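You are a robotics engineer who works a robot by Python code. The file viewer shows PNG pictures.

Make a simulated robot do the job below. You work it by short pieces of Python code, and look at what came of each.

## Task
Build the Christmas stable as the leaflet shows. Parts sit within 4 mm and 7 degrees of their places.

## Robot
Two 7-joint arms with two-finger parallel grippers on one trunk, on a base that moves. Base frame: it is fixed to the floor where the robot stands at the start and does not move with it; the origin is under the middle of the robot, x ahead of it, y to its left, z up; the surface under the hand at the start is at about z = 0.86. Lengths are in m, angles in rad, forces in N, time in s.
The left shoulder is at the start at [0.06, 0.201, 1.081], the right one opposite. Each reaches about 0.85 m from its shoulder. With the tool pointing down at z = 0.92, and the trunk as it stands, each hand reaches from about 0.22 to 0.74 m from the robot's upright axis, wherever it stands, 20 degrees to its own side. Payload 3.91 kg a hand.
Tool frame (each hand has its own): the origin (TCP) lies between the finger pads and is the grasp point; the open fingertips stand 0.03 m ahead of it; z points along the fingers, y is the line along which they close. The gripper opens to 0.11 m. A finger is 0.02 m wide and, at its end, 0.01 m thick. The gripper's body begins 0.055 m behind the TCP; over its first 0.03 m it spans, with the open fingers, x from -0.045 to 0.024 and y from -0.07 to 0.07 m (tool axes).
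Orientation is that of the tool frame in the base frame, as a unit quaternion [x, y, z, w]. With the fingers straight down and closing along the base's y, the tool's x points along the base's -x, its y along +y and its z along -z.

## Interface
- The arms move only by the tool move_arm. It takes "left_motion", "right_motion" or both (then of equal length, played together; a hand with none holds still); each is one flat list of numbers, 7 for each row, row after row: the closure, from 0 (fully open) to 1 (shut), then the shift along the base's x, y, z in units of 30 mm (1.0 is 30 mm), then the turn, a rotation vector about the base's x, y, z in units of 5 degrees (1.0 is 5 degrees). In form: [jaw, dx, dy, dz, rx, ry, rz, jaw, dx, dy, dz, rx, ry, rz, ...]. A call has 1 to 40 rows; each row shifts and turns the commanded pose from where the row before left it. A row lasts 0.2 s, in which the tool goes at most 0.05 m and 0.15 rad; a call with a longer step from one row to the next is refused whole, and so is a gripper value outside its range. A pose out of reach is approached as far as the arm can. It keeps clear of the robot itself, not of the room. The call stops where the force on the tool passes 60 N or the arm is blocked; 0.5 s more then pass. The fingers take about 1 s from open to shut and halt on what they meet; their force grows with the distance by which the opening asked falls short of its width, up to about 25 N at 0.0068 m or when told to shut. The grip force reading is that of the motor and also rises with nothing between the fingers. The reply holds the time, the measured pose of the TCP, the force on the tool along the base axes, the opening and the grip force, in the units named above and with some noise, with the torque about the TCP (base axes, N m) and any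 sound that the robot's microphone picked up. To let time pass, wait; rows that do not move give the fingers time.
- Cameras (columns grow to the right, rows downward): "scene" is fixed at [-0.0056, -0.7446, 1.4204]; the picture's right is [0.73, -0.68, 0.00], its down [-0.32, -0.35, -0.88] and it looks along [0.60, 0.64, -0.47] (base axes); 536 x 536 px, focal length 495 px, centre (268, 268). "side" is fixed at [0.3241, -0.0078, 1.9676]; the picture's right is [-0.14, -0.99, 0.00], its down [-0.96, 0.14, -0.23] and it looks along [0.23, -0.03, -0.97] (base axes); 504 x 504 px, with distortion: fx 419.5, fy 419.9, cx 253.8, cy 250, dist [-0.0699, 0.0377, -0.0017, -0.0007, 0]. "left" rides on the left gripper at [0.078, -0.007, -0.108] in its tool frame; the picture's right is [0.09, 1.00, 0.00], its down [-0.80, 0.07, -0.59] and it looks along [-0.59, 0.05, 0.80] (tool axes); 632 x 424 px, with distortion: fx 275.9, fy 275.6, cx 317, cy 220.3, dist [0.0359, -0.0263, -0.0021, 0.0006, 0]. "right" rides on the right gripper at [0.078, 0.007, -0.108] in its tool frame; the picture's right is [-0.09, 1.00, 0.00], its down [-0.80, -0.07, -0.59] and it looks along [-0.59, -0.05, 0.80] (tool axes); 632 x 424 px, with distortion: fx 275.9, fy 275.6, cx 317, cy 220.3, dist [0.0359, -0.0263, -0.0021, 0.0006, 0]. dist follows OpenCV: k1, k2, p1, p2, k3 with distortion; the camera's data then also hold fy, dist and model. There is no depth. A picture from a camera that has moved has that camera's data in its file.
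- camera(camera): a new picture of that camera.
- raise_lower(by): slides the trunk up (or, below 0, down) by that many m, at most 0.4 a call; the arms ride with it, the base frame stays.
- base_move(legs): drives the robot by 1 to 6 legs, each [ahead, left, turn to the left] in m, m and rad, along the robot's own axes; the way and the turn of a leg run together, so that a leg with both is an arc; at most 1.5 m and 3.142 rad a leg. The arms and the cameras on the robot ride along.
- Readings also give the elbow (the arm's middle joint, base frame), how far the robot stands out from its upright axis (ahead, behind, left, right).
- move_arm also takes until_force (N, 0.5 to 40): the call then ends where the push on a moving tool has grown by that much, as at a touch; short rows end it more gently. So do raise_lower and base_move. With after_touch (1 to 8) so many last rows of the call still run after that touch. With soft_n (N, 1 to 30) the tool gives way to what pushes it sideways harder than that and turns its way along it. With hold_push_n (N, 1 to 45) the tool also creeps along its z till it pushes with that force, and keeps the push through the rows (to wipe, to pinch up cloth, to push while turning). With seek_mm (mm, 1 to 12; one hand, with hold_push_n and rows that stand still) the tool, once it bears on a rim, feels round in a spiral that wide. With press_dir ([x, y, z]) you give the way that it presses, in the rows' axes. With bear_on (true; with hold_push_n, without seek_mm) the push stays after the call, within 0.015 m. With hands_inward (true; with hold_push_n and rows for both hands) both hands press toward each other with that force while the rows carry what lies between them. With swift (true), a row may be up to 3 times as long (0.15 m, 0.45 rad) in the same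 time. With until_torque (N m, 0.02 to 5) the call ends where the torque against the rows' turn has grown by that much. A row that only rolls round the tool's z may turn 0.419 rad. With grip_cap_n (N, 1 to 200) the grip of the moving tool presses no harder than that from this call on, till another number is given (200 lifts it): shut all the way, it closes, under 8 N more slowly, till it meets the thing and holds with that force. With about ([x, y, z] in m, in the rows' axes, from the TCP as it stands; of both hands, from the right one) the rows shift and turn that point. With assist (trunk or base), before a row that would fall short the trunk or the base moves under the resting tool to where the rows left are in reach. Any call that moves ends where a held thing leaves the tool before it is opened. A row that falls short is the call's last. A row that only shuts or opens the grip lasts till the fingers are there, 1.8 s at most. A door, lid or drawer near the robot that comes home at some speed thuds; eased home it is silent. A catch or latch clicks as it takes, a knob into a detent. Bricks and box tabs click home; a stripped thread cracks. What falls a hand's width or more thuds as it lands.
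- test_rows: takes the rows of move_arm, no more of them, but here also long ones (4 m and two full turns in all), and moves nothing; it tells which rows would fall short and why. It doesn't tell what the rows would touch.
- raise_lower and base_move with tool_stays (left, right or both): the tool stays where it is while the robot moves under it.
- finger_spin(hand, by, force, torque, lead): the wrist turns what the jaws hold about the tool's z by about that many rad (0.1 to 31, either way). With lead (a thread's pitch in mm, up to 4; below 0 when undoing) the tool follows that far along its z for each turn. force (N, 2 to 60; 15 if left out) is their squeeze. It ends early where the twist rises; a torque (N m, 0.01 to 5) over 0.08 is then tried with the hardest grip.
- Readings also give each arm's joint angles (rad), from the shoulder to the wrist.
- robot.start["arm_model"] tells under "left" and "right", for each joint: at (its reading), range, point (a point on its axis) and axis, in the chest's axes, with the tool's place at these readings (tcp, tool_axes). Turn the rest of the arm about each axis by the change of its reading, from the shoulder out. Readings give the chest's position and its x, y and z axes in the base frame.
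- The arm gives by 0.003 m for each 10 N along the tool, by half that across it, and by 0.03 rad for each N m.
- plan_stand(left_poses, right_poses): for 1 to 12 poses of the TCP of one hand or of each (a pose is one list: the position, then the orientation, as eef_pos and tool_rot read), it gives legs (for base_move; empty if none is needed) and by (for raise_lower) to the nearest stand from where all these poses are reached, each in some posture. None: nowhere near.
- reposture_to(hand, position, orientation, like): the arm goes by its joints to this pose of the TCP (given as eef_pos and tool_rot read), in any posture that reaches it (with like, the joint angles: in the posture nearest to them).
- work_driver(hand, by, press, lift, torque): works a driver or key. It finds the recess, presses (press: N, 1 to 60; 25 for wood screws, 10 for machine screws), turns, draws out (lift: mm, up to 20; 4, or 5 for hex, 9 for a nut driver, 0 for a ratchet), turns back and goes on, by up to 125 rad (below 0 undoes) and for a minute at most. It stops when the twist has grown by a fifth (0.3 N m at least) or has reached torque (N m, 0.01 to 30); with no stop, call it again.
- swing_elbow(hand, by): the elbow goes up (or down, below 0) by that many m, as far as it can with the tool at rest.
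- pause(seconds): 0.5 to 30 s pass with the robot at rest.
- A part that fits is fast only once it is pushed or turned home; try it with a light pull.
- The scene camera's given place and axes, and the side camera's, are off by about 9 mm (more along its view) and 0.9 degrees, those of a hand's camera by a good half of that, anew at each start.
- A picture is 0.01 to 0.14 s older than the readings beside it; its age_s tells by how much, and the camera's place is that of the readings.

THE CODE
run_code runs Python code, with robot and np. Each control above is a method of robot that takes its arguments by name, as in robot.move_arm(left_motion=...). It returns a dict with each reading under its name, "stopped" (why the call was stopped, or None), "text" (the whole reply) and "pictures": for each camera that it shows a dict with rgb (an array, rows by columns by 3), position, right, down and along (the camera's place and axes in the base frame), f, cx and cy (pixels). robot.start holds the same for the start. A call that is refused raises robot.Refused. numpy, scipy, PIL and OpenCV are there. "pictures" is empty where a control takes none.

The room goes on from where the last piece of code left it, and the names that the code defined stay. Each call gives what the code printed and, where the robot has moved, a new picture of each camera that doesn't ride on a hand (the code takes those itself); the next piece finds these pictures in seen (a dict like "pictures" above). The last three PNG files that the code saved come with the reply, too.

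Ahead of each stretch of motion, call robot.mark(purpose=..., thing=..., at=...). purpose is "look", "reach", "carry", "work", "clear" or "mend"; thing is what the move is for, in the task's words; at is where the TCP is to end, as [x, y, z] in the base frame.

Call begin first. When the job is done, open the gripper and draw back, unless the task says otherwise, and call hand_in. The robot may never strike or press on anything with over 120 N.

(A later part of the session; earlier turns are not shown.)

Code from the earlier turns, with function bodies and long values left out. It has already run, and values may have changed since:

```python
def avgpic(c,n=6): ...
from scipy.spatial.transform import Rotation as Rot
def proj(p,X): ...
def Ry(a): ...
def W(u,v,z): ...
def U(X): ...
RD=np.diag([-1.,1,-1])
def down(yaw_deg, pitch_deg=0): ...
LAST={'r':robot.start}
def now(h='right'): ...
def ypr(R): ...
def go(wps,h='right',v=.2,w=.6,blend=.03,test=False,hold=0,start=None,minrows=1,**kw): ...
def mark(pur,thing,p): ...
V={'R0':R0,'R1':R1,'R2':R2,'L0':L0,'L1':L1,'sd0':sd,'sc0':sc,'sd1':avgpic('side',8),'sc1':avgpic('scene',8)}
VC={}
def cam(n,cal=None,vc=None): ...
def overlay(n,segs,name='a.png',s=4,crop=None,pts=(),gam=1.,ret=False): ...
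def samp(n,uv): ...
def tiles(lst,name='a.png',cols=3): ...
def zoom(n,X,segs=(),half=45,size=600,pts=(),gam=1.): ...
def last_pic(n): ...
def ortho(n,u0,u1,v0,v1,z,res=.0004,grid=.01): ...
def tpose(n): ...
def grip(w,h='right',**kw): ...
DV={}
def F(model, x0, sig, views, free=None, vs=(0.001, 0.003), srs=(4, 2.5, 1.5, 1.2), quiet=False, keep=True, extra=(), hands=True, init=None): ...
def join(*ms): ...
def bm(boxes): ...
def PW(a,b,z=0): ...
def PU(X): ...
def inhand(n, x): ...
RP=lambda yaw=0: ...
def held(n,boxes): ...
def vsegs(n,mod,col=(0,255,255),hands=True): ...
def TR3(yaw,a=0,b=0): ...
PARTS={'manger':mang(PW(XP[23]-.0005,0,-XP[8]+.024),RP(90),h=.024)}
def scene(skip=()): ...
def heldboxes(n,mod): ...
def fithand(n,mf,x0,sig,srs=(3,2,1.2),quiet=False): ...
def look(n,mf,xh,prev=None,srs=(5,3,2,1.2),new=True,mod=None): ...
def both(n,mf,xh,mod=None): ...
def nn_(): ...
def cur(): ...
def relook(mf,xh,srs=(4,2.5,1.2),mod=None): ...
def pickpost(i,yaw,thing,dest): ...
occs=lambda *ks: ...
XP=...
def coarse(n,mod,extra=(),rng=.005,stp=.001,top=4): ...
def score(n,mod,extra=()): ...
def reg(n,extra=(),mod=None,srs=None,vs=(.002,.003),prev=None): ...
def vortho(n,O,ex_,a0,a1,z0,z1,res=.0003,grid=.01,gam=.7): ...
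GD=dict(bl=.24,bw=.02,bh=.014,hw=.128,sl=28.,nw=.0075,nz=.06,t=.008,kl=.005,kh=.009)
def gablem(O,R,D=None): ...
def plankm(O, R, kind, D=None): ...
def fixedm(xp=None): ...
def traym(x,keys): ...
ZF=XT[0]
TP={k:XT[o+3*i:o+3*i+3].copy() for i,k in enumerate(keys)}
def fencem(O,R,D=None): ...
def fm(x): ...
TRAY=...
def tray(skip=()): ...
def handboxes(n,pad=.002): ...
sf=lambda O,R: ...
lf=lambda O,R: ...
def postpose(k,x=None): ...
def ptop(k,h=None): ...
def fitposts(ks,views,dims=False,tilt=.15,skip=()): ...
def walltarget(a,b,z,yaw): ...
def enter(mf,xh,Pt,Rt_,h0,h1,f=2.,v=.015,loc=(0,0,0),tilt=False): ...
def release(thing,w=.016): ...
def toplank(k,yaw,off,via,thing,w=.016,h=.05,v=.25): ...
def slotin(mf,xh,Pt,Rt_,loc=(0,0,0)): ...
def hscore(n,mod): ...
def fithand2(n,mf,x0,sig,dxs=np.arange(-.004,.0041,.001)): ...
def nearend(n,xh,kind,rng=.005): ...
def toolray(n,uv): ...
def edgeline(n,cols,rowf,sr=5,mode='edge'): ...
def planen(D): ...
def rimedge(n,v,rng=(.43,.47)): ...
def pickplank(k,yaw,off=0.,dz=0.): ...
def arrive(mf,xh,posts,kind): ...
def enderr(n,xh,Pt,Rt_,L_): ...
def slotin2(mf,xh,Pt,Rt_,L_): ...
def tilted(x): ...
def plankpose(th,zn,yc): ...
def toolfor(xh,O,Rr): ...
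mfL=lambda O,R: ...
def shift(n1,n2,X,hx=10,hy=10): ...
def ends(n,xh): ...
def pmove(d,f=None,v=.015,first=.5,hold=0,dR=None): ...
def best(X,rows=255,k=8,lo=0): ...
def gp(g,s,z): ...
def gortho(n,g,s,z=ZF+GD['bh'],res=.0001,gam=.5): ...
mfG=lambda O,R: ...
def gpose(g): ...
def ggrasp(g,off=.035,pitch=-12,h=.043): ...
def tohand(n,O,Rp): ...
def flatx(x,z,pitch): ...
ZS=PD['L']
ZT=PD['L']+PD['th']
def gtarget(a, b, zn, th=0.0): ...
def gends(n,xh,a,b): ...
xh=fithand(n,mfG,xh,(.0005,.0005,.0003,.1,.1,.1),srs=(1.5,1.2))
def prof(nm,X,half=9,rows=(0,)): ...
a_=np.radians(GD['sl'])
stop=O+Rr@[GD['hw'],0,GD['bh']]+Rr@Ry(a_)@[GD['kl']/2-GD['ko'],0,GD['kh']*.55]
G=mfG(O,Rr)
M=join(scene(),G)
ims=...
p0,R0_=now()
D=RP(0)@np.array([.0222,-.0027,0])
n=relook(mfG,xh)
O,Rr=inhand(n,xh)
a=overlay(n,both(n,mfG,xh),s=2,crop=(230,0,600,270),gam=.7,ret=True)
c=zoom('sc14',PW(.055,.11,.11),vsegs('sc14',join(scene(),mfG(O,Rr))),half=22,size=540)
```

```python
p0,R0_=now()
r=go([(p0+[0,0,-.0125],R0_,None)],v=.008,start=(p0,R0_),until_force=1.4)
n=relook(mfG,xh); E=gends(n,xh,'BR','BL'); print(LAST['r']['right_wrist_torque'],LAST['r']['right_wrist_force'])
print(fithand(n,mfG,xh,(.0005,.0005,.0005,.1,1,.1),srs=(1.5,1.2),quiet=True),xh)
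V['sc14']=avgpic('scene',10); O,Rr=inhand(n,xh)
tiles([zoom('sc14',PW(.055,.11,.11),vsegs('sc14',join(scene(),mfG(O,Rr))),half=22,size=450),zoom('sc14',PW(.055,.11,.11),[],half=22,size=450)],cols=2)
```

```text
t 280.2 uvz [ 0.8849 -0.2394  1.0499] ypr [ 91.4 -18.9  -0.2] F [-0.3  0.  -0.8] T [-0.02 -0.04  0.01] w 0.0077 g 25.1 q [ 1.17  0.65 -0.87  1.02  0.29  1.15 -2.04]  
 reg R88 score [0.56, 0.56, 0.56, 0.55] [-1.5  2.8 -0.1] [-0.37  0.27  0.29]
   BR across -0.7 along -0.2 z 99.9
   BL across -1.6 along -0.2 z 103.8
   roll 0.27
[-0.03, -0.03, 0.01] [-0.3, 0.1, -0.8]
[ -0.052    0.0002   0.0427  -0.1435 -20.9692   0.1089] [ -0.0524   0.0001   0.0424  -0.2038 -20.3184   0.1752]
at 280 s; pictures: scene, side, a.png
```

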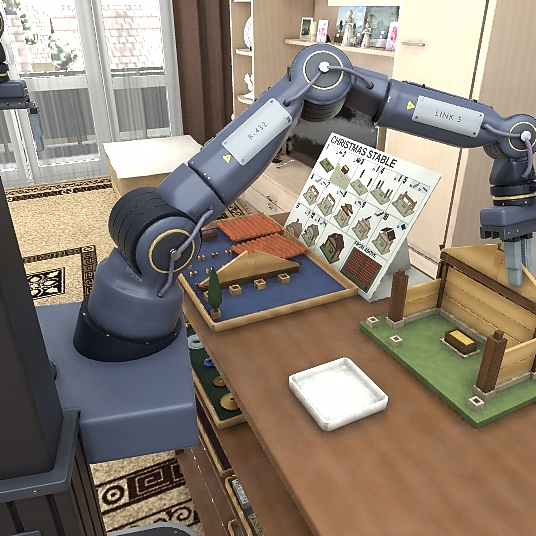

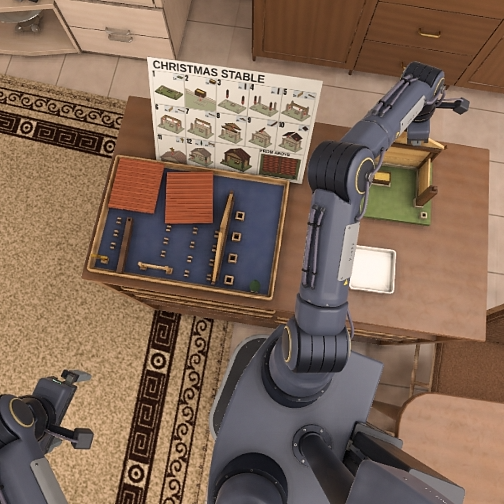

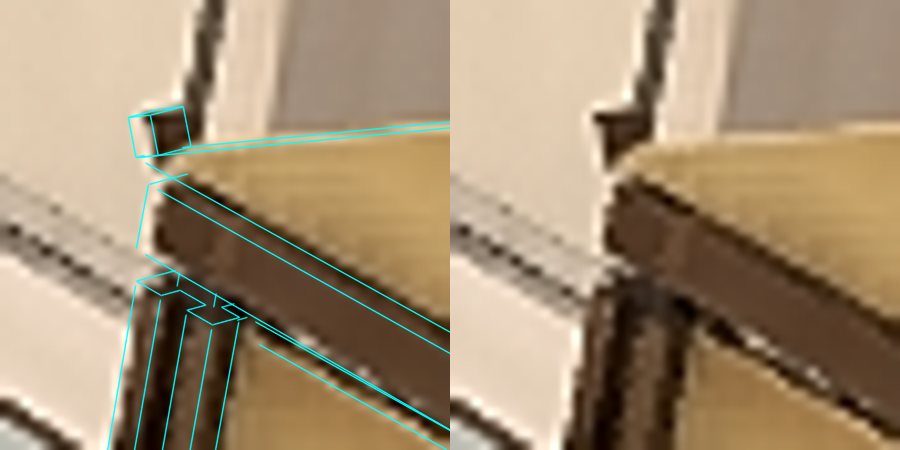

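```python
def seat(n,xh,z,th,f=3.5,v=.012,d=(0,0)):
    p0,R0_=tpose(n); O,Rr=inhand(n,xh); dR=Rot.from_rotvec(Rr[:,1]*np.radians(th)).as_matrix()
    O2=O.copy(); O2[2]=PW(0,0,z)[2]; O2+=RP(0)@[d[0],d[1],0]; p=O2+dR@(p0-O); R=dR@R0_
    return go([(p+[0,0,.003],R,None),(p,R,None)],v=v,w=.06,start=(p0,R0_),blend=.001,until_force=f)
r=seat(cur(),xh,ZS-.002,1.0,d=(.0003,0))
n=relook(mfG,xh); E=gends(n,xh,'BR','BL')
```

```text
t 282.0 uvz [ 0.8859 -0.2383  1.0455] ypr [ 91.3 -20.   -0.3] F [0.8 0.1 0.8] T [-0.08  0.04 -0.02] w 0.0077 g 25.3 q [ 1.16  0.65 -0.87  1.03  0.27  1.13 -2.02] STOP stopped in row 6 (right hand): the force on the tool changed by as much as  
 reg R89 score [0.56, 0.56, 0.56, 0.56] [-2.   3.1 -0.4] [-0.3  0.3  0.2]
   BR across -0.2 along 0.2 z 96.5
   BL across -0.7 along 0.1 z 96.5
   roll 0.21
at 282 s; pictures: scene, side
```

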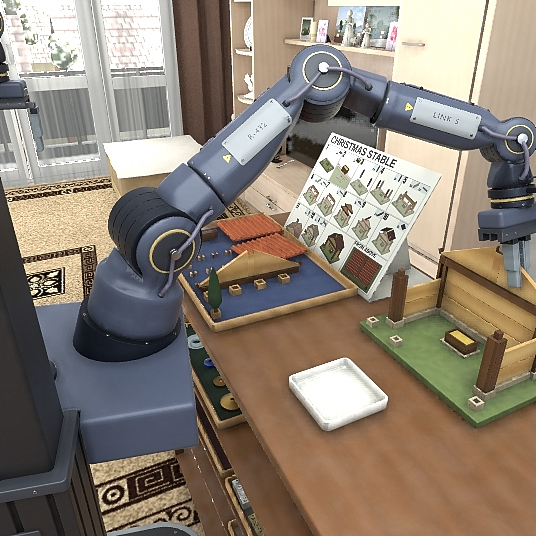

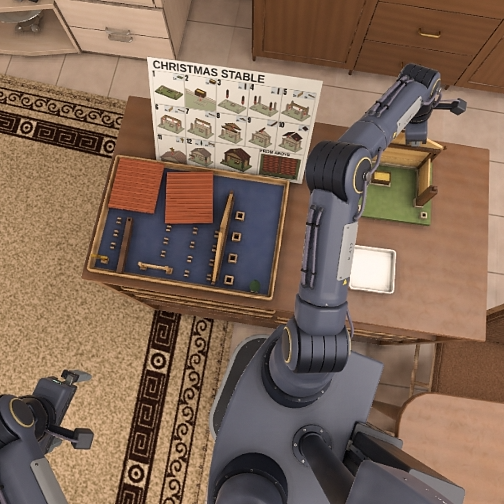

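```python
release('back gable',.022)
n=nn_(); last_pic(n); O,Rr=inhand('R89',xh); GP={'B':np.r_[PU(O)[:2],ZS,ypr(Rr@RD.T)[0]-XP[3] if False else 90.,0,0]}
def gplaced(x): return PW(x[0],x[1],x[2]),RP(x[3])@Rot.from_rotvec(np.radians([x[4],x[5],0])).as_matrix()
d_=PU(O+Rr[:,0])-PU(O); GP['B'][3]=np.degrees(np.arctan2(d_[1],d_[0])); print(GP['B'])
PARTS['gB']=gablem(*gplaced(GP['B'])); reg(n,mod=scene())
GP['B']=F(lambda x:join(scene(skip=['gB']),gablem(*gplaced(x))),GP['B'],[.001,.001,.0002,.3,.3,.05],[n],srs=(2,1.2),vs=(.002,.003)); PARTS['gB']=gablem(*gplaced(GP['B']))
pg,Rg_=ggrasp('G2',pitch=-20)
p0,R0_=now()
wps=[(p0+[0,0,.075],R0_,None),(W(.78,-.13,1.125),down(68,-20),None),(pg+[0,0,.15]+W(.04,-.06,0),down(8,-20),None),(pg+[0,0,.10],Rg_,None),(pg+[0,0,.055],Rg_,None)]
go(wps,v=.25,w=.7,test=True)
mark('reach','front gable',pg)
r=go(wps,v=.25,w=.7,hold=2,blend=.025)
n=nn_(); last_pic(n); reg(n,mod=tray())
x=F(lambda x:gablem(W(x[0],x[1],ZF),TR3(x[2])),TP['G2'],[.001,.001,.5],[n],free=[],extra=tray(skip=['G2'])[2],srs=(2,1.2)); print(TP['G2'])
overlay(n,vsegs(n,tray()),'a.png',s=2,crop=(60,0,632,270),gam=.7)
```

```text
t 282.6 uvz [ 0.8865 -0.2384  1.0444] ypr [ 91.3 -20.1  -0.1] F [ 0.1 -0.5 -0.4] T [-0.02  0.04  0.  ] w 0.0213 g 0.0 q [ 1.16  0.66 -0.87  1.03  0.27  1.13 -2.02]  
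[ 0.0554  0.0001  0.0967 90.5167  0.      0.    ]
 reg R90 score [0.58, 0.58, 0.58, 0.58] [-2.8  2.9  1.4] [-0.35  0.03  0.49]
fit [ 0.0558  0.0001  0.0966 90.3636  0.2957 -0.0065] 
 +- [0.0002 0.0002 0.0002 0.0538 0.089  0.0497]
 n 637 med 0.28 inl 0.77
  R90 637 [-2.2  2.7  1.2] [-0.36  0.23  0.36] +- [0.2 0.1 0.2]
18 every row is in reach
t 287.1 uvz [0.5634 0.2077 0.9765] ypr [ -1.4 -19.8  -0.4] F [ 0.5 -0.8 -0.6] T [ 0.02 -0.02  0.01] w 0.0213 g 0.0 q [-0.24  0.65 -1.14  1.9   0.61  1.07  0.23]  
 reg R91 score [0.58, 0.58, 0.58, 0.58] [-0.  -1.   0.2] [-0.23 -0.15 -0.01]
fit [ 0.5974  0.2079 -1.461 ] 
 +- [0.0001 0.     0.0353]
 n 185 med 0.23 inl 0.9
[ 0.5976  0.208  -1.4034]
at 287 s; pictures: scene, side, a.png
```

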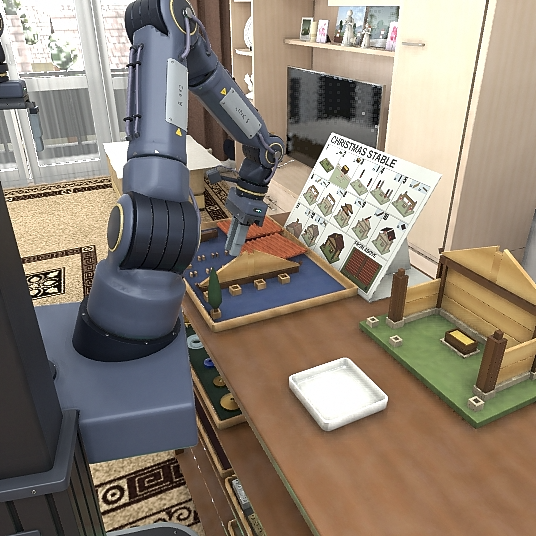

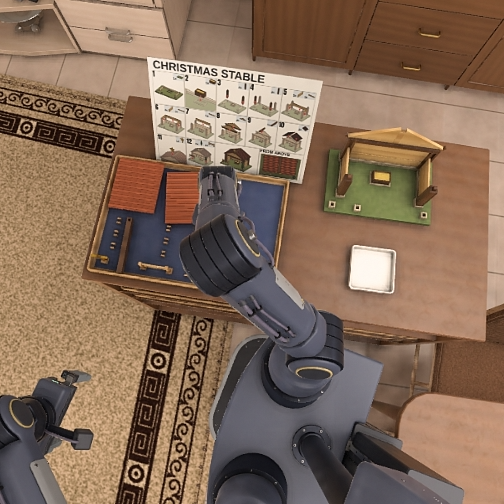

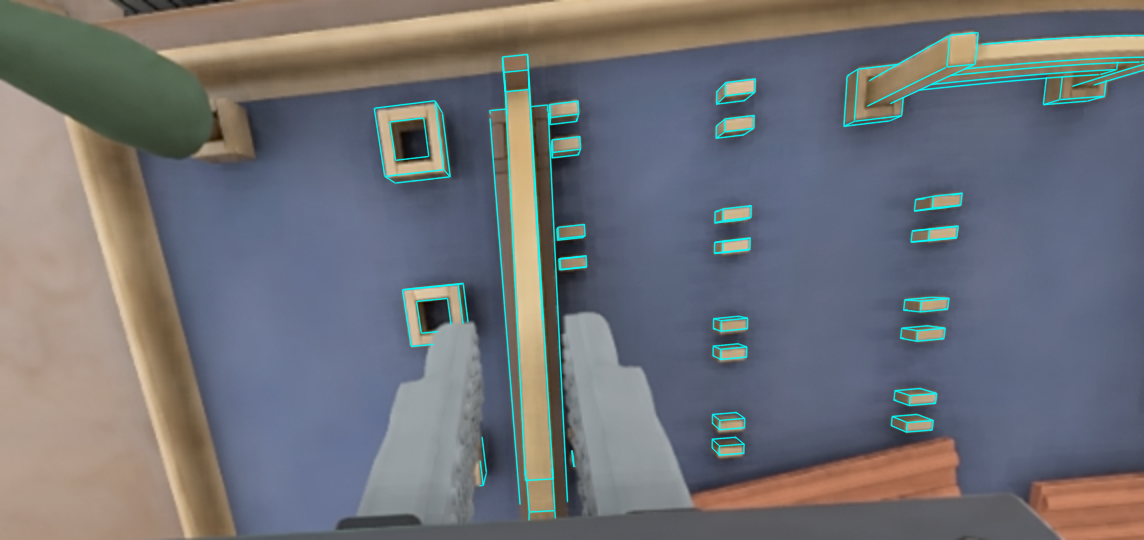

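```python
V['sc15']=avgpic('scene',10); DV['sc15']=DV['sc6'].copy(); VC['sc15']=VC['sc6'].copy()
V['sd15']=avgpic('side',10); DV['sd15']=DV['sd0'].copy(); VC['sd15']=VC['sd0'].copy()
TP['G2']=np.array([.5975,.20795,-1.44]); pg,Rg_=ggrasp('G2',pitch=-20); pg=pg+W(0,-.0008,0)
r=go([(pg+[0,0,.035],Rg_,None),(pg,Rg_,None)],v=.045,start=tpose(cur()),blend=.008,hold=1); assert not r['stopped'] and np.linalg.norm(r['right_wrist_force'])<3
n=nn_(); last_pic(n); reg(n,mod=tray()); x0=tohand(n,*gpose('G2')); print('gable in hand frame',x0)
```

```text
t 289.4 uvz [0.5607 0.21   0.9205] ypr [ -1.1 -20.1   0.3] F [-0.4 -0.   0.3] T [ 0.   -0.01  0.  ] w 0.0213 g 0.1 q [-0.1   0.77 -1.01  1.91  0.74  0.96  0.11]  
 reg R92 score [0.55, 0.55, 0.55, 0.55] [-0.  -0.4 -1.1] [-0.35 -0.38 -0.11]
gable in hand frame [ -0.0535  -0.0008   0.04    -0.123  -19.7521   0.1526]
at 289 s; pictures: scene, side
```

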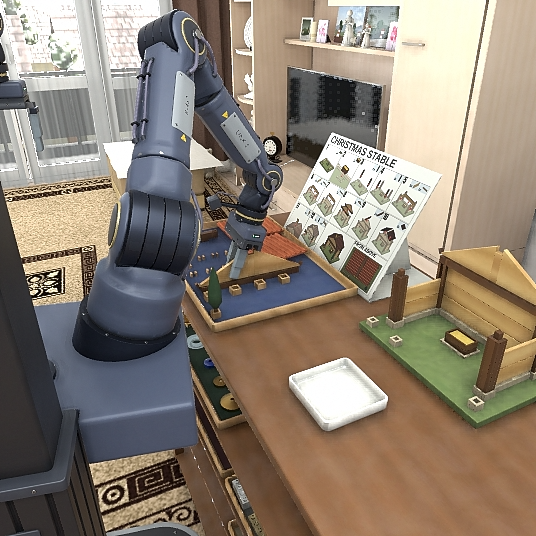

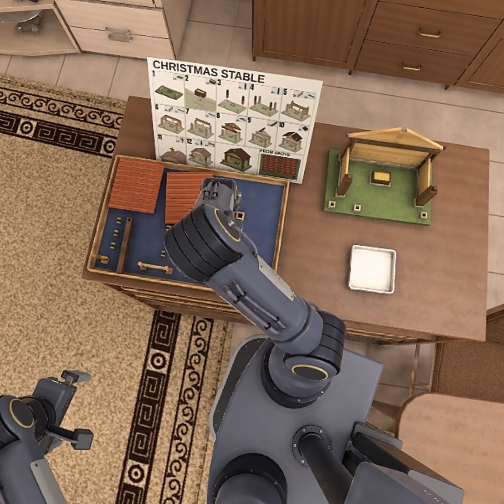

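```python
r=grip(0.); assert .005<r['right_gripper_width']<.01
m=TRAY.pop('G2'); n=nn_(); last_pic(n); held(n,heldboxes(n,m)); reg(n,mod=tray())
x0=tohand(n,*gpose('G2')); print('expected',x0)
xh=fithand(n,mfG,flatx(x0[0],x0[2],x0[4]),(.0007,.0005,.0003,.2,.1,.2),srs=(2,1.5,1.2))
ph,Rh=toolfor(xh,*gtarget('FR','FL',ZT+.012,1.1)); ph=ph+RP(0)@[-.02,0,0]; print(U(ph),ypr(Rh))
pf,_=toolfor(xh,*gtarget('FR','FL',ZS))
p0,R0_=now()
wps=[(p0+[0,0,.14],R0_,None),(W(.63,-.03,1.095),down(45,-20),None),(ph+[0,0,.02]+W(-.04,.02,0),down(86,-19),None),(ph,Rh,None)]
mark('carry','front gable',pf)
r=go(wps,v=.2,w=.6,blend=.035,hold=2)
n=nn_(); last_pic(n); xh=fithand(n,mfG,xh,(.0005,.0005,.0003,.1,.1,.1),srs=(1.5,1.2)); look(n,mfG,xh,new=False); fitposts(['FR'],[n],tilt=.5); gends(n,xh,'FR','FL')
overlay(n,both(n,mfG,xh),'a.png',s=2.5,crop=(0,0,480,270),gam=.7)
```

```text
t 290.2 uvz [0.5611 0.2099 0.9207] ypr [ -1.1 -20.2   0.2] F [-0.1  0.1 -0.3] T [-0.05 -0.05  0.03] w 0.0079 g 25.0 q [-0.1   0.78 -1.01  1.9   0.74  0.96  0.11]  
 reg R93 score [0.54, 0.54, 0.54, 0.54] [ 0.  -0.4 -1.1] [-0.36 -0.38 -0.08]
expected [ -0.0532  -0.0007   0.0403  -0.1998 -19.7915   0.1839]
fit [ -0.0529   0.       0.0401  -0.0824 -19.7689   0.1623] 
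 +- [0.0001 0.0001 0.0003 0.0961 0.0978 0.0776]
 n 114 med 0.22 inl 0.85
[ 0.7531 -0.2399  1.0682] [ 90.9416 -18.669   -0.0595]
t 295.5 uvz [ 0.7538 -0.2389  1.0682] ypr [ 91.  -18.9   0.3] F [-0.5  0.7 -0.5] T [-0.02 -0.03 -0.02] w 0.0079 g 25.3 q [-0.66 -0.26 -2.18  1.61 -0.63  1.02 -1.52]  
fit [ -0.053    0.       0.0402  -0.0831 -19.7881   0.184 ] 
 +- [0.0001 0.0001 0.0003 0.0707 0.0977 0.0599]
 n 114 med 0.22 inl 0.9
 reg R94 score [0.48, 0.48, 0.48, 0.34] [-3.3  1.5  1.1] [-0.06 -0.04  0.02]
FR foot [-0.92 -0.12] yaw,tilt [ 0.31 -0.    0.63] top [ 0.15 -0.11]
   FR across -23.0 along 2.0 z 121.6
   FL across -22.7 along 2.3 z 125.1
   roll 0.31
at 295 s; pictures: scene, side, a.png
```

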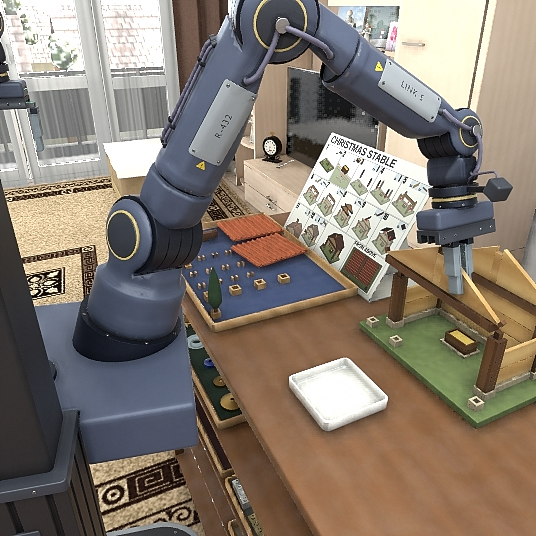

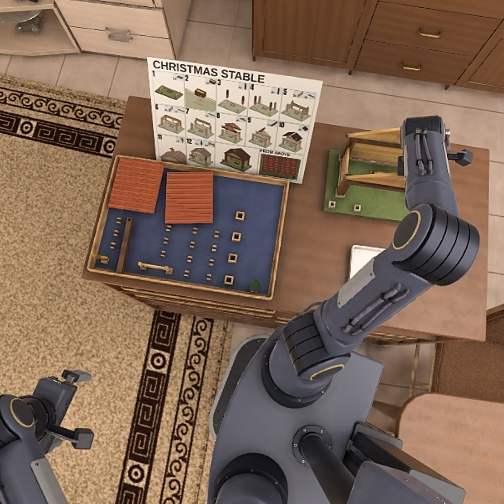

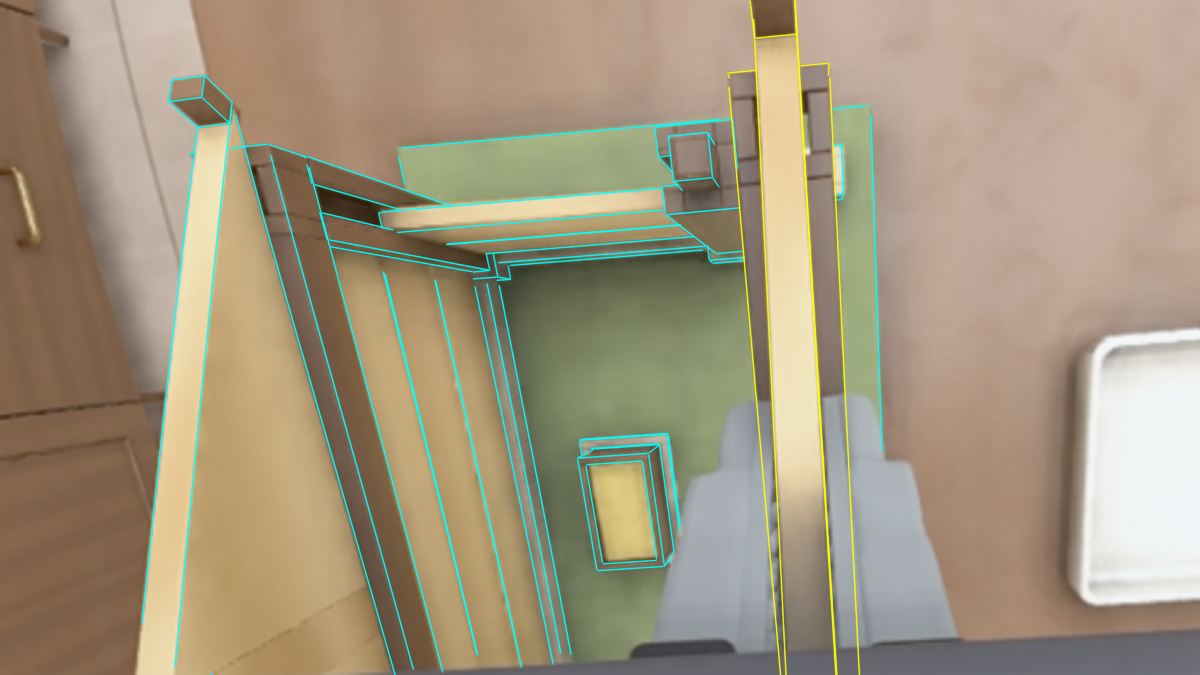

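```python
p0,R0_=now(); D=RP(0)@np.array([.0229,-.0021,0])
r=go([(p0+D+[0,0,-.005],R0_,None),(p0+D+[0,0,-.0095],R0_,None)],v=.035,blend=.004,start=(p0,R0_),hold=2)
n=relook(mfG,xh); E=gends(n,xh,'FR','FL')
V['sc16']=avgpic('scene',10); DV['sc16']=DV['sc6'].copy(); VC['sc16']=VC['sc6'].copy()
V['sd16']=avgpic('side',10); DV['sd16']=DV['sd0'].copy(); VC['sd16']=VC['sd0'].copy()
F(lambda x:scene(),[],[],['sc15'],vs=(.003,.003),srs=(2,1.2)); DV['sc16']=DV['sc15'].copy(); VC['sc16']=VC['sc15'].copy()
F(lambda x:scene(),[],[],['sd15'],vs=(.003,.003),srs=(2,1.2)); DV['sd16']=DV['sd15'].copy(); VC['sd16']=VC['sd15'].copy()
O,Rr=inhand(n,xh); M=join(scene(),mfG(O,Rr))
tiles([zoom('sc16',PW(-.055,.11,.11),vsegs('sc16',M),half=22,size=450),zoom('sc16',PW(-.055,-.11,.11),vsegs('sc16',M),half=22,size=450),zoom('sd16',PW(-.055,.11,.11),vsegs('sd16',M),half=18,size=450)],cols=3)
```

```text
t 297.3 uvz [ 0.7754 -0.2405  1.0585] ypr [ 91.  -18.9   0.3] F [-1.  -0.2 -0.8] T [-0.02  0.02 -0.01] w 0.0079 g 25.5 q [-0.73 -0.36 -2.16  1.53 -0.73  1.08 -1.45]  
 reg R95 score [0.46, 0.46, 0.46, 0.46] [-1.6  1.4  0.2] [ 0.19 -0.01  0.22]
   FR across 0.3 along 0.5 z 111.0
   FL across 0.1 along 0.8 z 115.1
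   roll 0.33
 n 1026 med 0.28 inl 0.75
  sc15 1026 [0.7 0.7 0.9] [-0.07  0.21  0.09] +- [0.3 0.2 0.2]
 n 751 med 0.32 inl 0.73
  sd15 751 [0.6 0.2 1.1] [ 0.01 -0.07 -0.  ] +- [0.4 0.2 0.7]
at 297 s; pictures: scene, side, a.png
```

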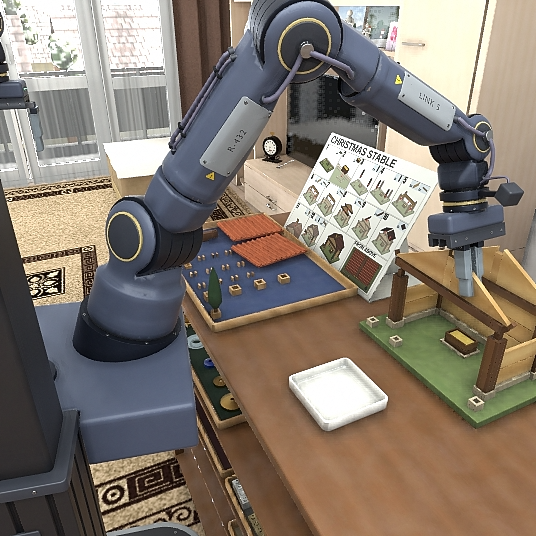

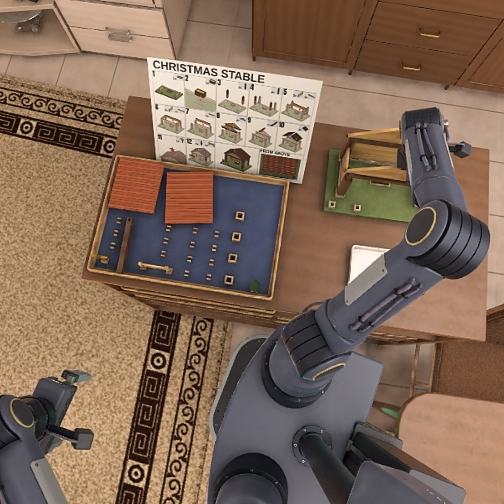

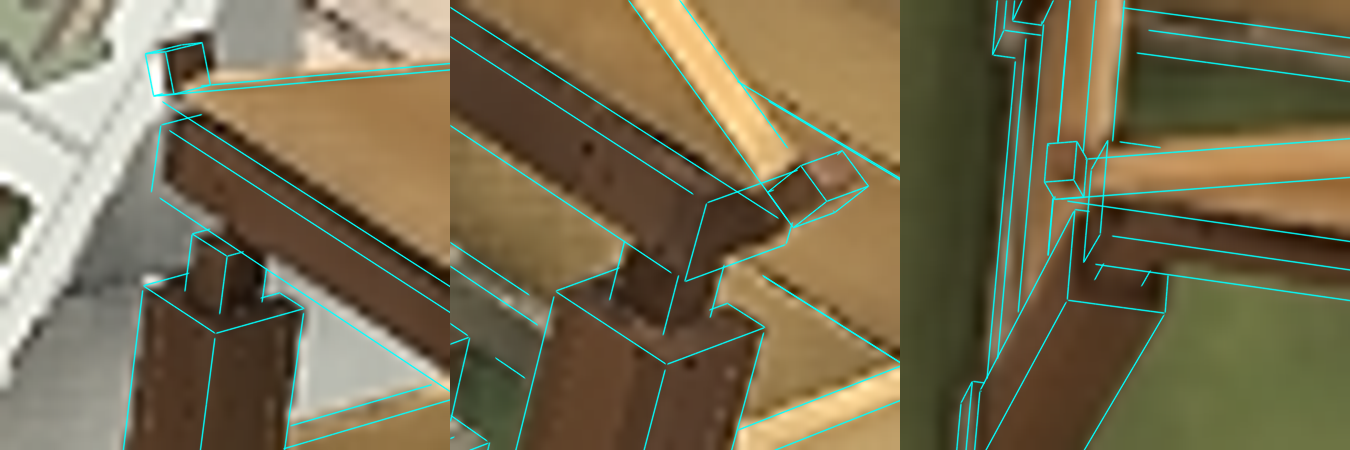

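```python
d_=PU(O+Rr[:,0])-PU(O); xg=np.r_[PU(O),np.degrees(np.arctan2(d_[1],d_[0])),.33,-np.degrees(np.arcsin(Rr[2,0]))]
def gpl2(x): return PW(x[0],x[1],x[2]),RP(x[3])@Ry(np.radians(x[5]))@Rot.from_rotvec(np.radians([x[4],0,0])).as_matrix()
def show(x,a,b):
    O,Rr=gpl2(x)
    for s,k in((-1,a),(1,b)): e=PU(O+Rr@[s*.1102,0,0]); t=PU(ptop(k)); print('   ',k,'across %.1f along %.1f z %.1f'%((e[0]-t[0])*1e3,(e[1]-t[1])*1e3,e[2]*1e3))
print(xg); show(xg,'FR','FL')
hb=handboxes(n,0)
for vs_ in(['sc16'],['sd16'],['sc16','sd16']):
    x=F(lambda x:gablem(*gpl2(x)),xg,[.002,.001,.001,.6,.2,.3],vs_,free=[],extra=scene()[2]+hb,srs=(2,1.2)); show(x,'FR','FL')
print('back'); show(GP['B'],'BR','BL')
x=F(lambda x:gablem(*gpl2(x)),GP['B'],[.002,.001,.0002,.6,.3,.05],['sc15','sd15'],free=[],extra=scene(skip=['gB'])[2],srs=(2,1.2)); show(x,'BR','BL')
tiles([zoom('sc15',PW(.055,.11,.11),vsegs('sc15',scene()),half=22,size=450),zoom('sd15',PW(.055,.11,.11),vsegs('sd15',scene()),half=18,size=450),zoom('sd15',PW(.055,-.11,.11),vsegs('sd15',scene()),half=18,size=450)],cols=3)
```

```text
[-0.0545  0.0008  0.113  90.0502  0.33   -1.0715]
    FR across 0.3 along 0.5 z 111.0
    FL across 0.1 along 0.8 z 115.1
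fit [-0.0518  0.0014  0.1133 88.9126  0.3358 -0.9103] 
 +- [0.0007 0.0007 0.0005 0.1918 0.1923 0.1286]
 n 106 med 0.15 inl 0.83
    FR across 0.9 along 1.2 z 111.5
    FL across 5.0 along 1.4 z 115.1
fit [-0.0524  0.0005  0.1133 90.0135  0.2821 -1.1046] 
 +- [0.0005 0.0008 0.001  0.2465 0.1876 0.2887]
 n 67 med 0.24 inl 0.81
    FR across 2.3 along 0.3 z 111.2
    FL across 2.2 along 0.5 z 115.4
fit [-0.0532  0.001   0.1142 89.402   0.2017 -1.0673] 
 +- [0.0003 0.0003 0.0002 0.1543 0.1684 0.1109]
 n 224 med 0.19 inl 0.83
    FR across 0.4 along 0.8 z 112.2
    FL across 2.6 along 1.0 z 116.3
back
    BR across -0.0 along 0.2 z 96.5
    BL across -0.0 along 0.2 z 96.6
fit [ 0.0562  0.0007  0.0965 90.0722 -0.2004 -0.0055] 
 +- [0.0002 0.0002 0.0001 0.0905 0.1798 0.0465]
 n 343 med 0.15 inl 0.86
    BR across -0.3 along 0.8 z 96.5
    BL across 0.9 along 0.8 z 96.6
at 297 s; pictures: a.png
```

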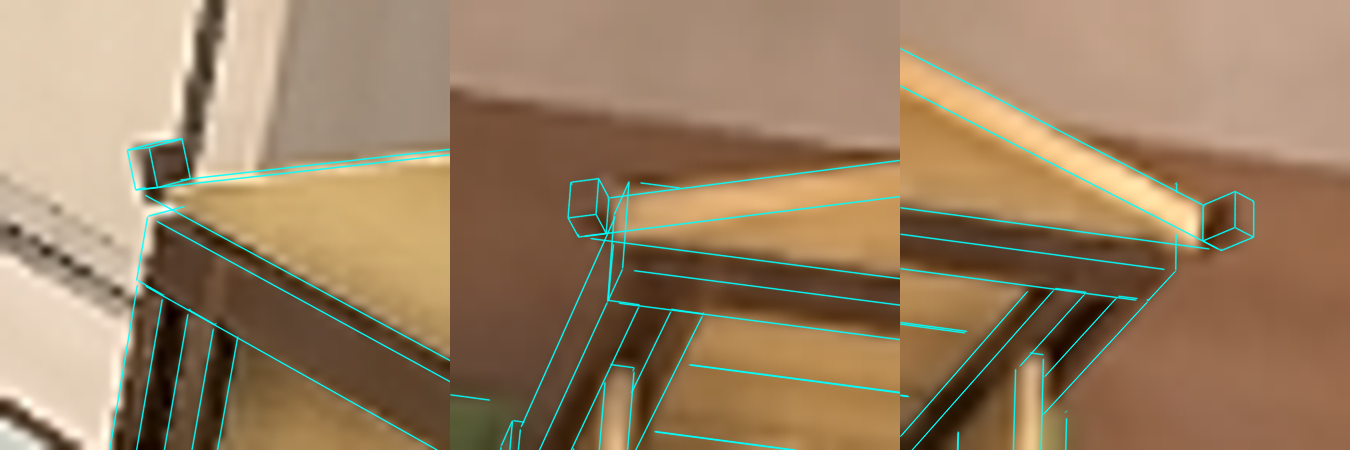

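```python
p0,R0_=now(); D=lambda a,b,z: p0+RP(0)@np.array([a,b,z])
r=go([(D(-.0005,-.0005,-.0012),R0_,None),(D(-.0005,-.0005,-.0052),R0_,None),(D(-.0015,-.0005,-.006),R0_,None),(D(-.0015,-.0005,-.012),R0_,None)],v=.006,blend=.0003,start=(p0,R0_),until_force=1.4)
n=relook(mfG,xh); E=gends(n,xh,'FR','FL'); print(LAST['r']['right_wrist_torque'],LAST['r']['right_wrist_force'])
V['sc16']=avgpic('scene',10); V['sd16']=avgpic('side',10)
def fixedfit(n,xh,a,b,vs_=('sc16','sd16')):
    O,Rr=inhand(n,xh); d_=PU(O+Rr[:,0])-PU(O); xg=np.r_[PU(O),np.degrees(np.arctan2(d_[1],d_[0])),.3,-np.degrees(np.arcsin(Rr[2,0]))]
    x=F(lambda x:gablem(*gpl2(x)),xg,[.002,.001,.001,.6,.2,.5],list(vs_),free=[],extra=scene()[2]+handboxes(n,0),srs=(2,1.2),quiet=True); show(x,a,b); return x
x=fixedfit(n,xh,'FR','FL'); M=join(scene(),mfG(*gpl2(x)))
tiles([zoom('sc16',PW(-.055,.11,.11),vsegs('sc16',M),half=22,size=400),zoom('sc16',PW(-.055,.11,.11),[],half=22,size=400),zoom('sc16',PW(-.055,-.11,.11),[],half=22,size=400)],cols=3)
```

```text
t 300.4 uvz [ 0.7737 -0.241   1.0461] ypr [ 91.  -18.8   0.3] F [-0.2  0.3 -0.4] T [-0.01  0.02 -0.05] w 0.0079 g 25.6 q [-0.74 -0.38 -2.17  1.55 -0.76  1.06 -1.43]  
 reg R96 score [0.47, 0.47, 0.47, 0.47] [-1.8  0.3  0.5] [0.09 0.03 0.22]
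   FR across -1.6 along -1.0 z 98.8
   FL across -1.9 along -0.8 z 102.8
   roll 0.33
[0.0, 0.02, -0.05] [-0.1, 0.3, -0.4]
    FR across -1.9 along -1.0 z 100.7
    FL across 0.5 along -0.7 z 104.9
at 300 s; pictures: scene, side, a.png
```

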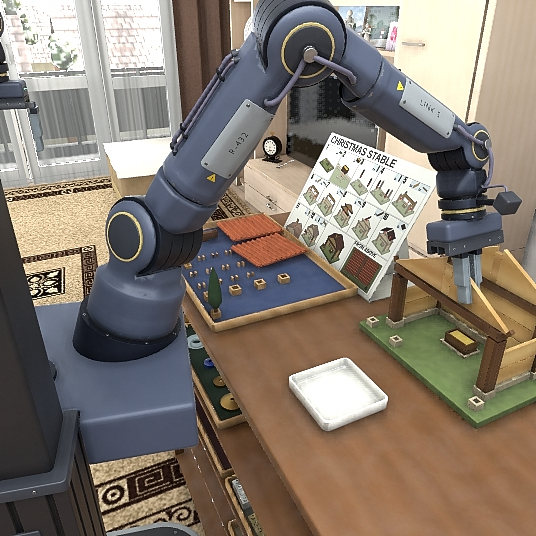

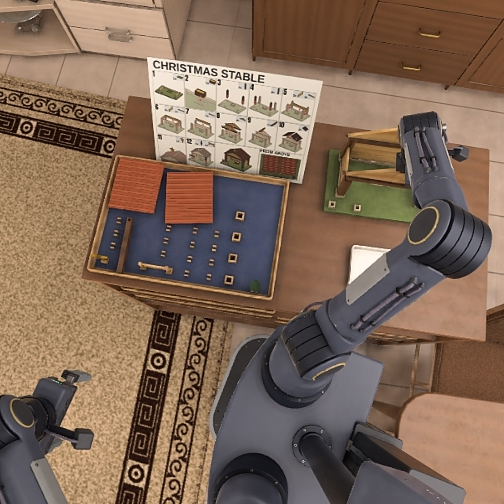

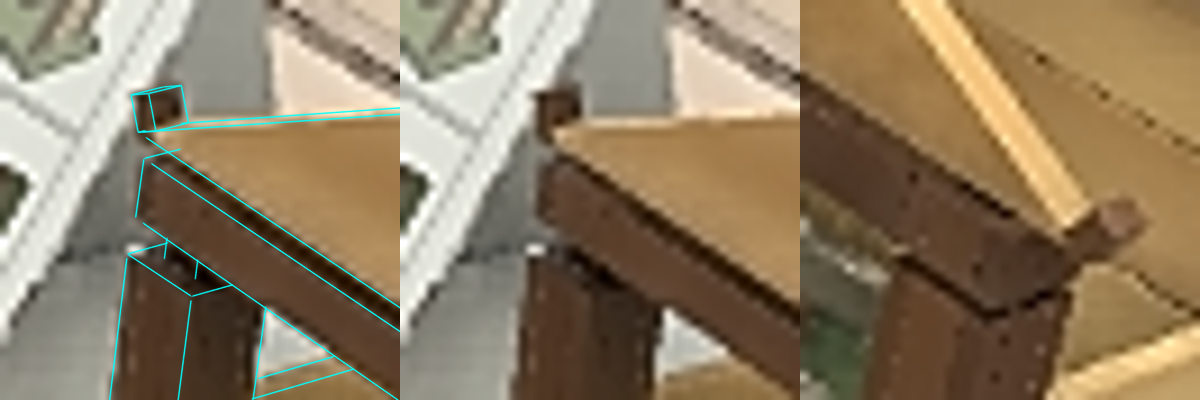

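```python
r=seat(cur(),xh,ZS-.003,1.05,d=(.0006,.0006))
n=relook(mfG,xh); E=gends(n,xh,'FR','FL'); nseat=n
assert E[:,2].max()<.099
release('front gable',.022)
n=nn_(); last_pic(n); O,Rr=inhand(nseat,xh); d_=PU(O+Rr[:,0])-PU(O); GP['F']=np.r_[PU(O)[:2],ZS,np.degrees(np.arctan2(d_[1],d_[0])),0,0]
PARTS['gF']=gablem(*gplaced(GP['F'])); reg(n,mod=scene())
GP['F']=F(lambda x:join(scene(skip=['gF']),gablem(*gplaced(x))),GP['F'],[.001,.001,.0002,.3,.3,.05],[n],srs=(2,1.2),vs=(.002,.003)); PARTS['gF']=gablem(*gplaced(GP['F']))
overlay(n,vsegs(n,scene()),'a.png',s=2,crop=(0,0,480,270),gam=.7)
print(best(W(.53,.463,.889),k=12)); print(best(W(.603,.463,.889),k=12)); print(best(W(.46,.463,.889),k=12))
```

```text
t 302.2 uvz [ 0.776  -0.2406  1.0422] ypr [ 91.  -20.2  -0. ] F [0.5 0.1 0. ] T [-0.06 -0.05  0.01] w 0.0079 g 24.6 q [-0.76 -0.38 -2.18  1.57 -0.79  1.04 -1.39] STOP stopped in row 6 (right hand): the force on the tool changed by as much as  
 reg R97 score [0.45, 0.45, 0.45, 0.33] [-3.5  1.6 -0.1] [0.19 0.07 0.21]
   FR across -0.7 along -0.6 z 96.0
   FL across -1.2 along -0.3 z 95.0
   roll 0.08
t 302.8 uvz [ 0.7765 -0.2399  1.0419] ypr [ 91.2 -19.8   0.4] F [-0.1  0.5  0.4] T [-0.    0.01  0.01] w 0.0218 g 0.0 q [-0.76 -0.39 -2.18  1.56 -0.79  1.06 -1.4 ]  
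 reg R98 score [0.48, 0.48, 0.48, 0.36] [-3.8  1.8  0.9] [ 0.14 -0.08  0.24]
fit [-0.0554  0.0001  0.0965 90.2783  0.173  -0.0079] 
 +- [0.0001 0.0001 0.0002 0.0553 0.0889 0.0497]
 n 852 med 0.34 inl 0.68
  R98 852 [-3.3  1.7  0.4] [0.16 0.02 0.23] +- [0.1 0.1 0.1]
[(0.143, 'R59', 113, 62), (0.152, 'R6', -107, 52), (0.172, 'R5', -106, 56), (0.188, 'R58', 111, 68), (0.215, 'R4', -110, 69), (0.292, 'R39', -94, 37), (0.525, 'R1', -97, 60)]
[(0.172, 'R59', 148, 47), (0.211, 'R58', 146, 55), (0.235, 'R4', -144, 59), (0.276, 'R52', -136, 40), (0.312, 'R3', -106, 62), (0.425, 'R27', -124, 36), (0.535, 'R1', -112, 58)]
[(0.229, 'R52', -94, 50), (0.296, 'R39', -77, 36), (0.526, 'R1', -82, 60)]
at 303 s; pictures: scene, side, a.png
```

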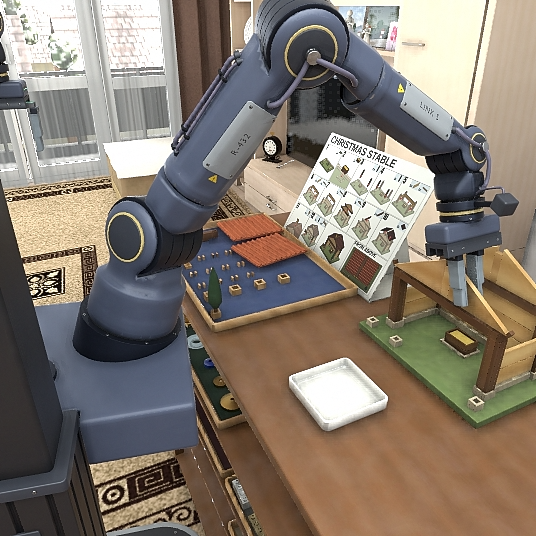

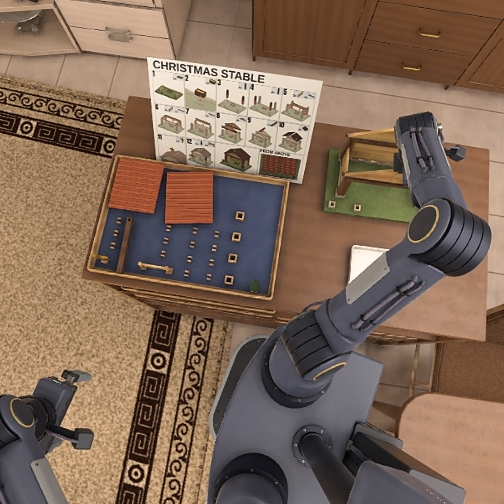

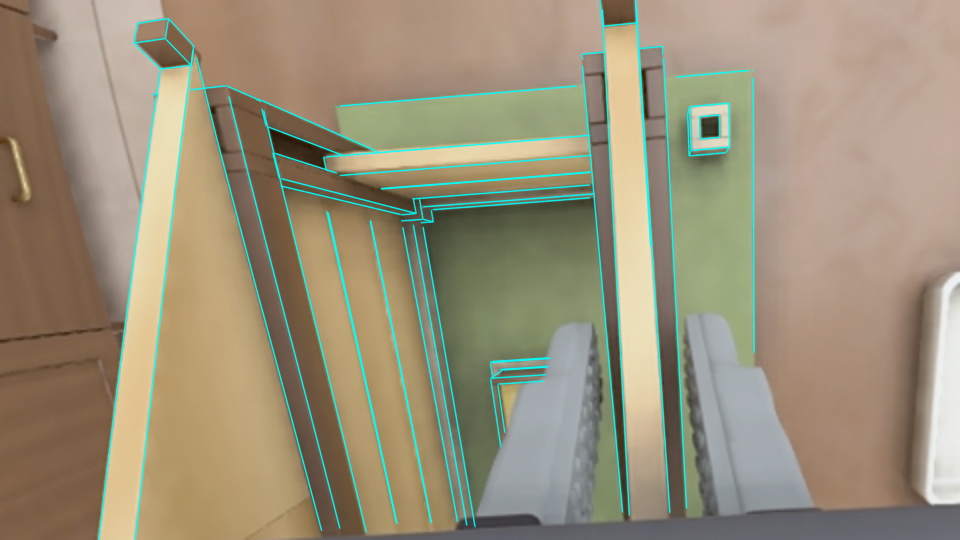

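```python
ims=[]
for nm in['R59','R58','R6','R52','R4','R39']:
    ims.append(zoom(nm,W(.54,.463,.88),half=(150,80),size=750,gam=.6))
tiles(ims,cols=2)
```

```text
at 303 s; pictures: a.png
```

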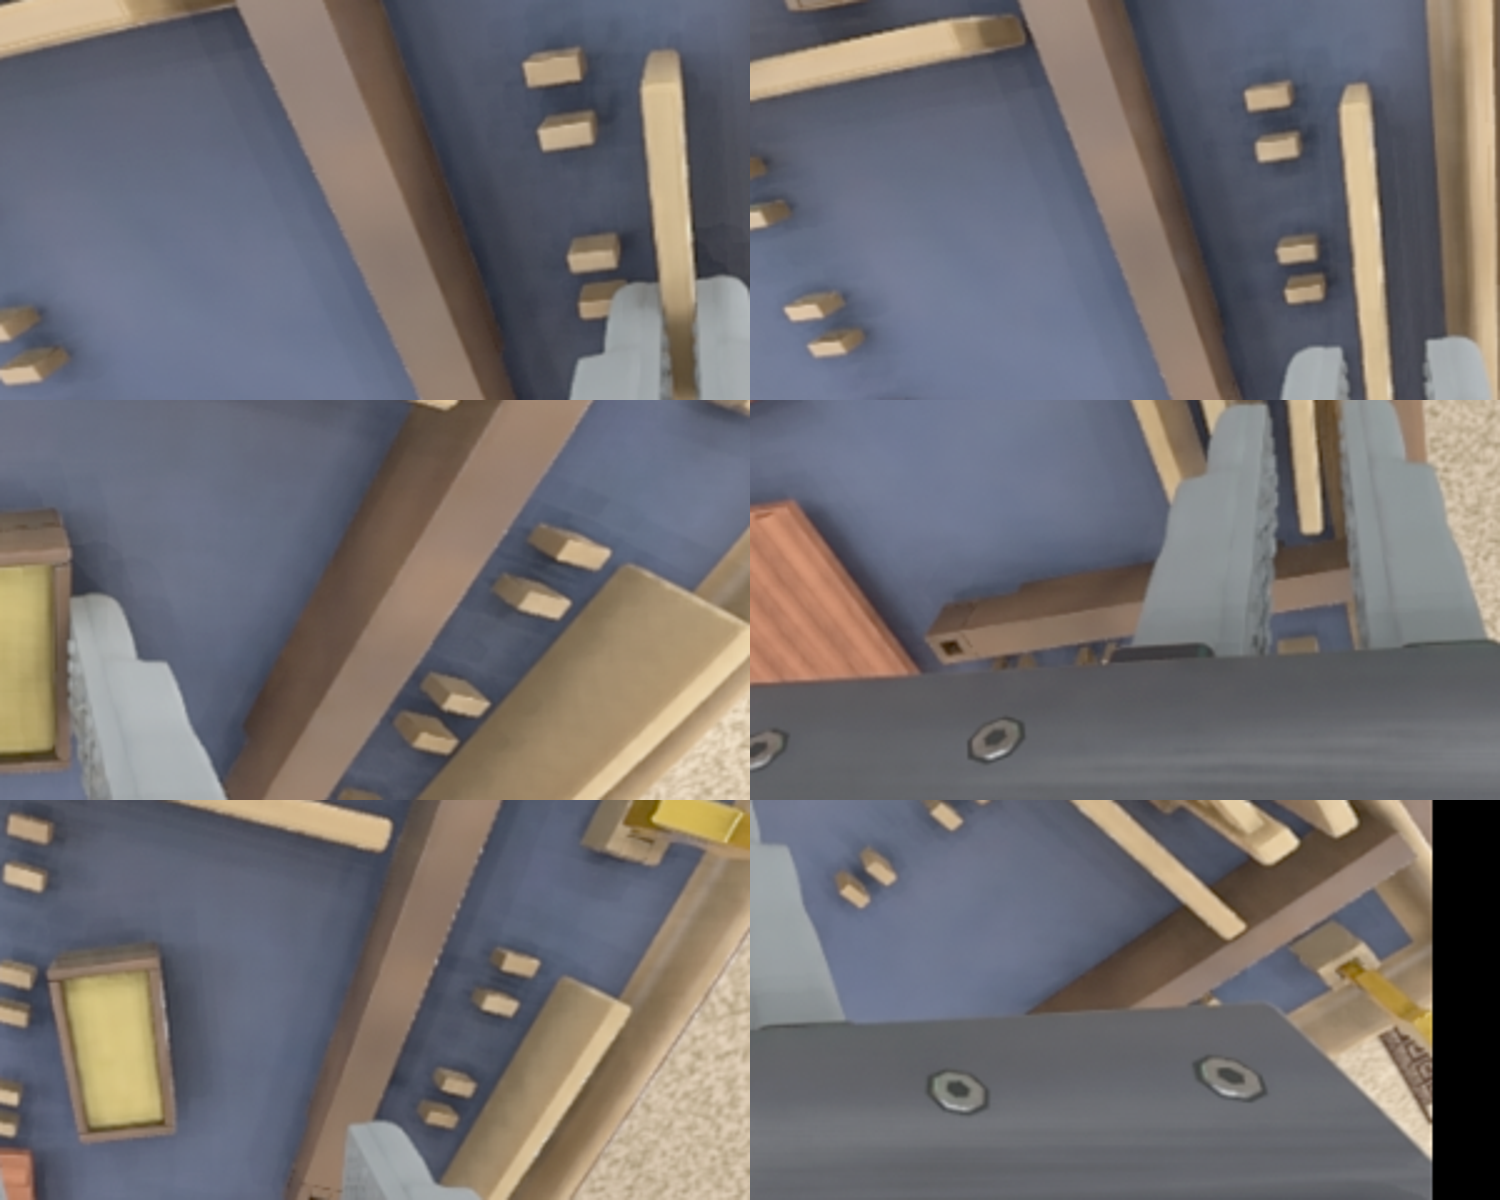

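```python
RDm=dict(L=.15,w=.014,h=.020,Lk=.100,hk=.005,xh=.068,hs=.0065,ko=0.)
def ridgem(O,R,D=None): # O: centre of the bar's underside (rests in the notches); +x toward the star hole
    D=D or RDm; c=O+R@[0,0,D['h']/2]
    A,B,occ=bm([(c,R,(D['L'],D['w'],D['h']))]); 
    k=bm([(O+R@[D['ko'],0,-D['hk']/2],R,(D['Lk'],D['w'],D['hk']))])
    # drop the seam between bar and keel
    keep=lambda A,B,z: ~((np.abs((A-O)@R[:,2]-z)<1e-6)&(np.abs((B-O)@R[:,2]-z)<1e-6)&(np.abs((B-A)@R[:,0])>1e-4))
    m=keep(A,B,0); A,B=A[m],B[m]; m=keep(k[0],k[1],0); k=(k[0][m],k[1][m],k[2])
    eA=[O+R@[s*D['L']/2,t*D['w']/2,0] for s in(-1,1) for t in(-1,1)]; eB=[O+R@[D['ko']+s*D['Lk']/2,t*D['w']/2,0] for s in(-1,1) for t in(-1,1)]
    q=np.array([O+R@[D['xh']+a*D['hs']/2,b*D['hs']/2,D['h']+1e-5] for a,b in[(-1,-1),(1,-1),(1,1),(-1,1)]])
    return join((A,B,occ),k,(np.array(eA),np.array(eB),[]),(q,np.roll(q,1,0),[]))
ims=[]
for nm,vv in[('R52',.4565),('R6',.4565),('R4',.4565),('R39',.4565),('R59',.4705),('R58',.4705)]:
    ims.append(vortho(nm,W(0,vv,0),W(1,0,0),.44,.63,.855,.90,res=.00025))
tiles(ims,cols=2)
tiles([ortho(nm,.44,.63,.44,.49,.889,res=.00025) for nm in['R52','R6','R4','R39','R59','R58','R3']],'b.png',cols=7)
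```

```text
at 303 s; pictures: a.png, b.png
```

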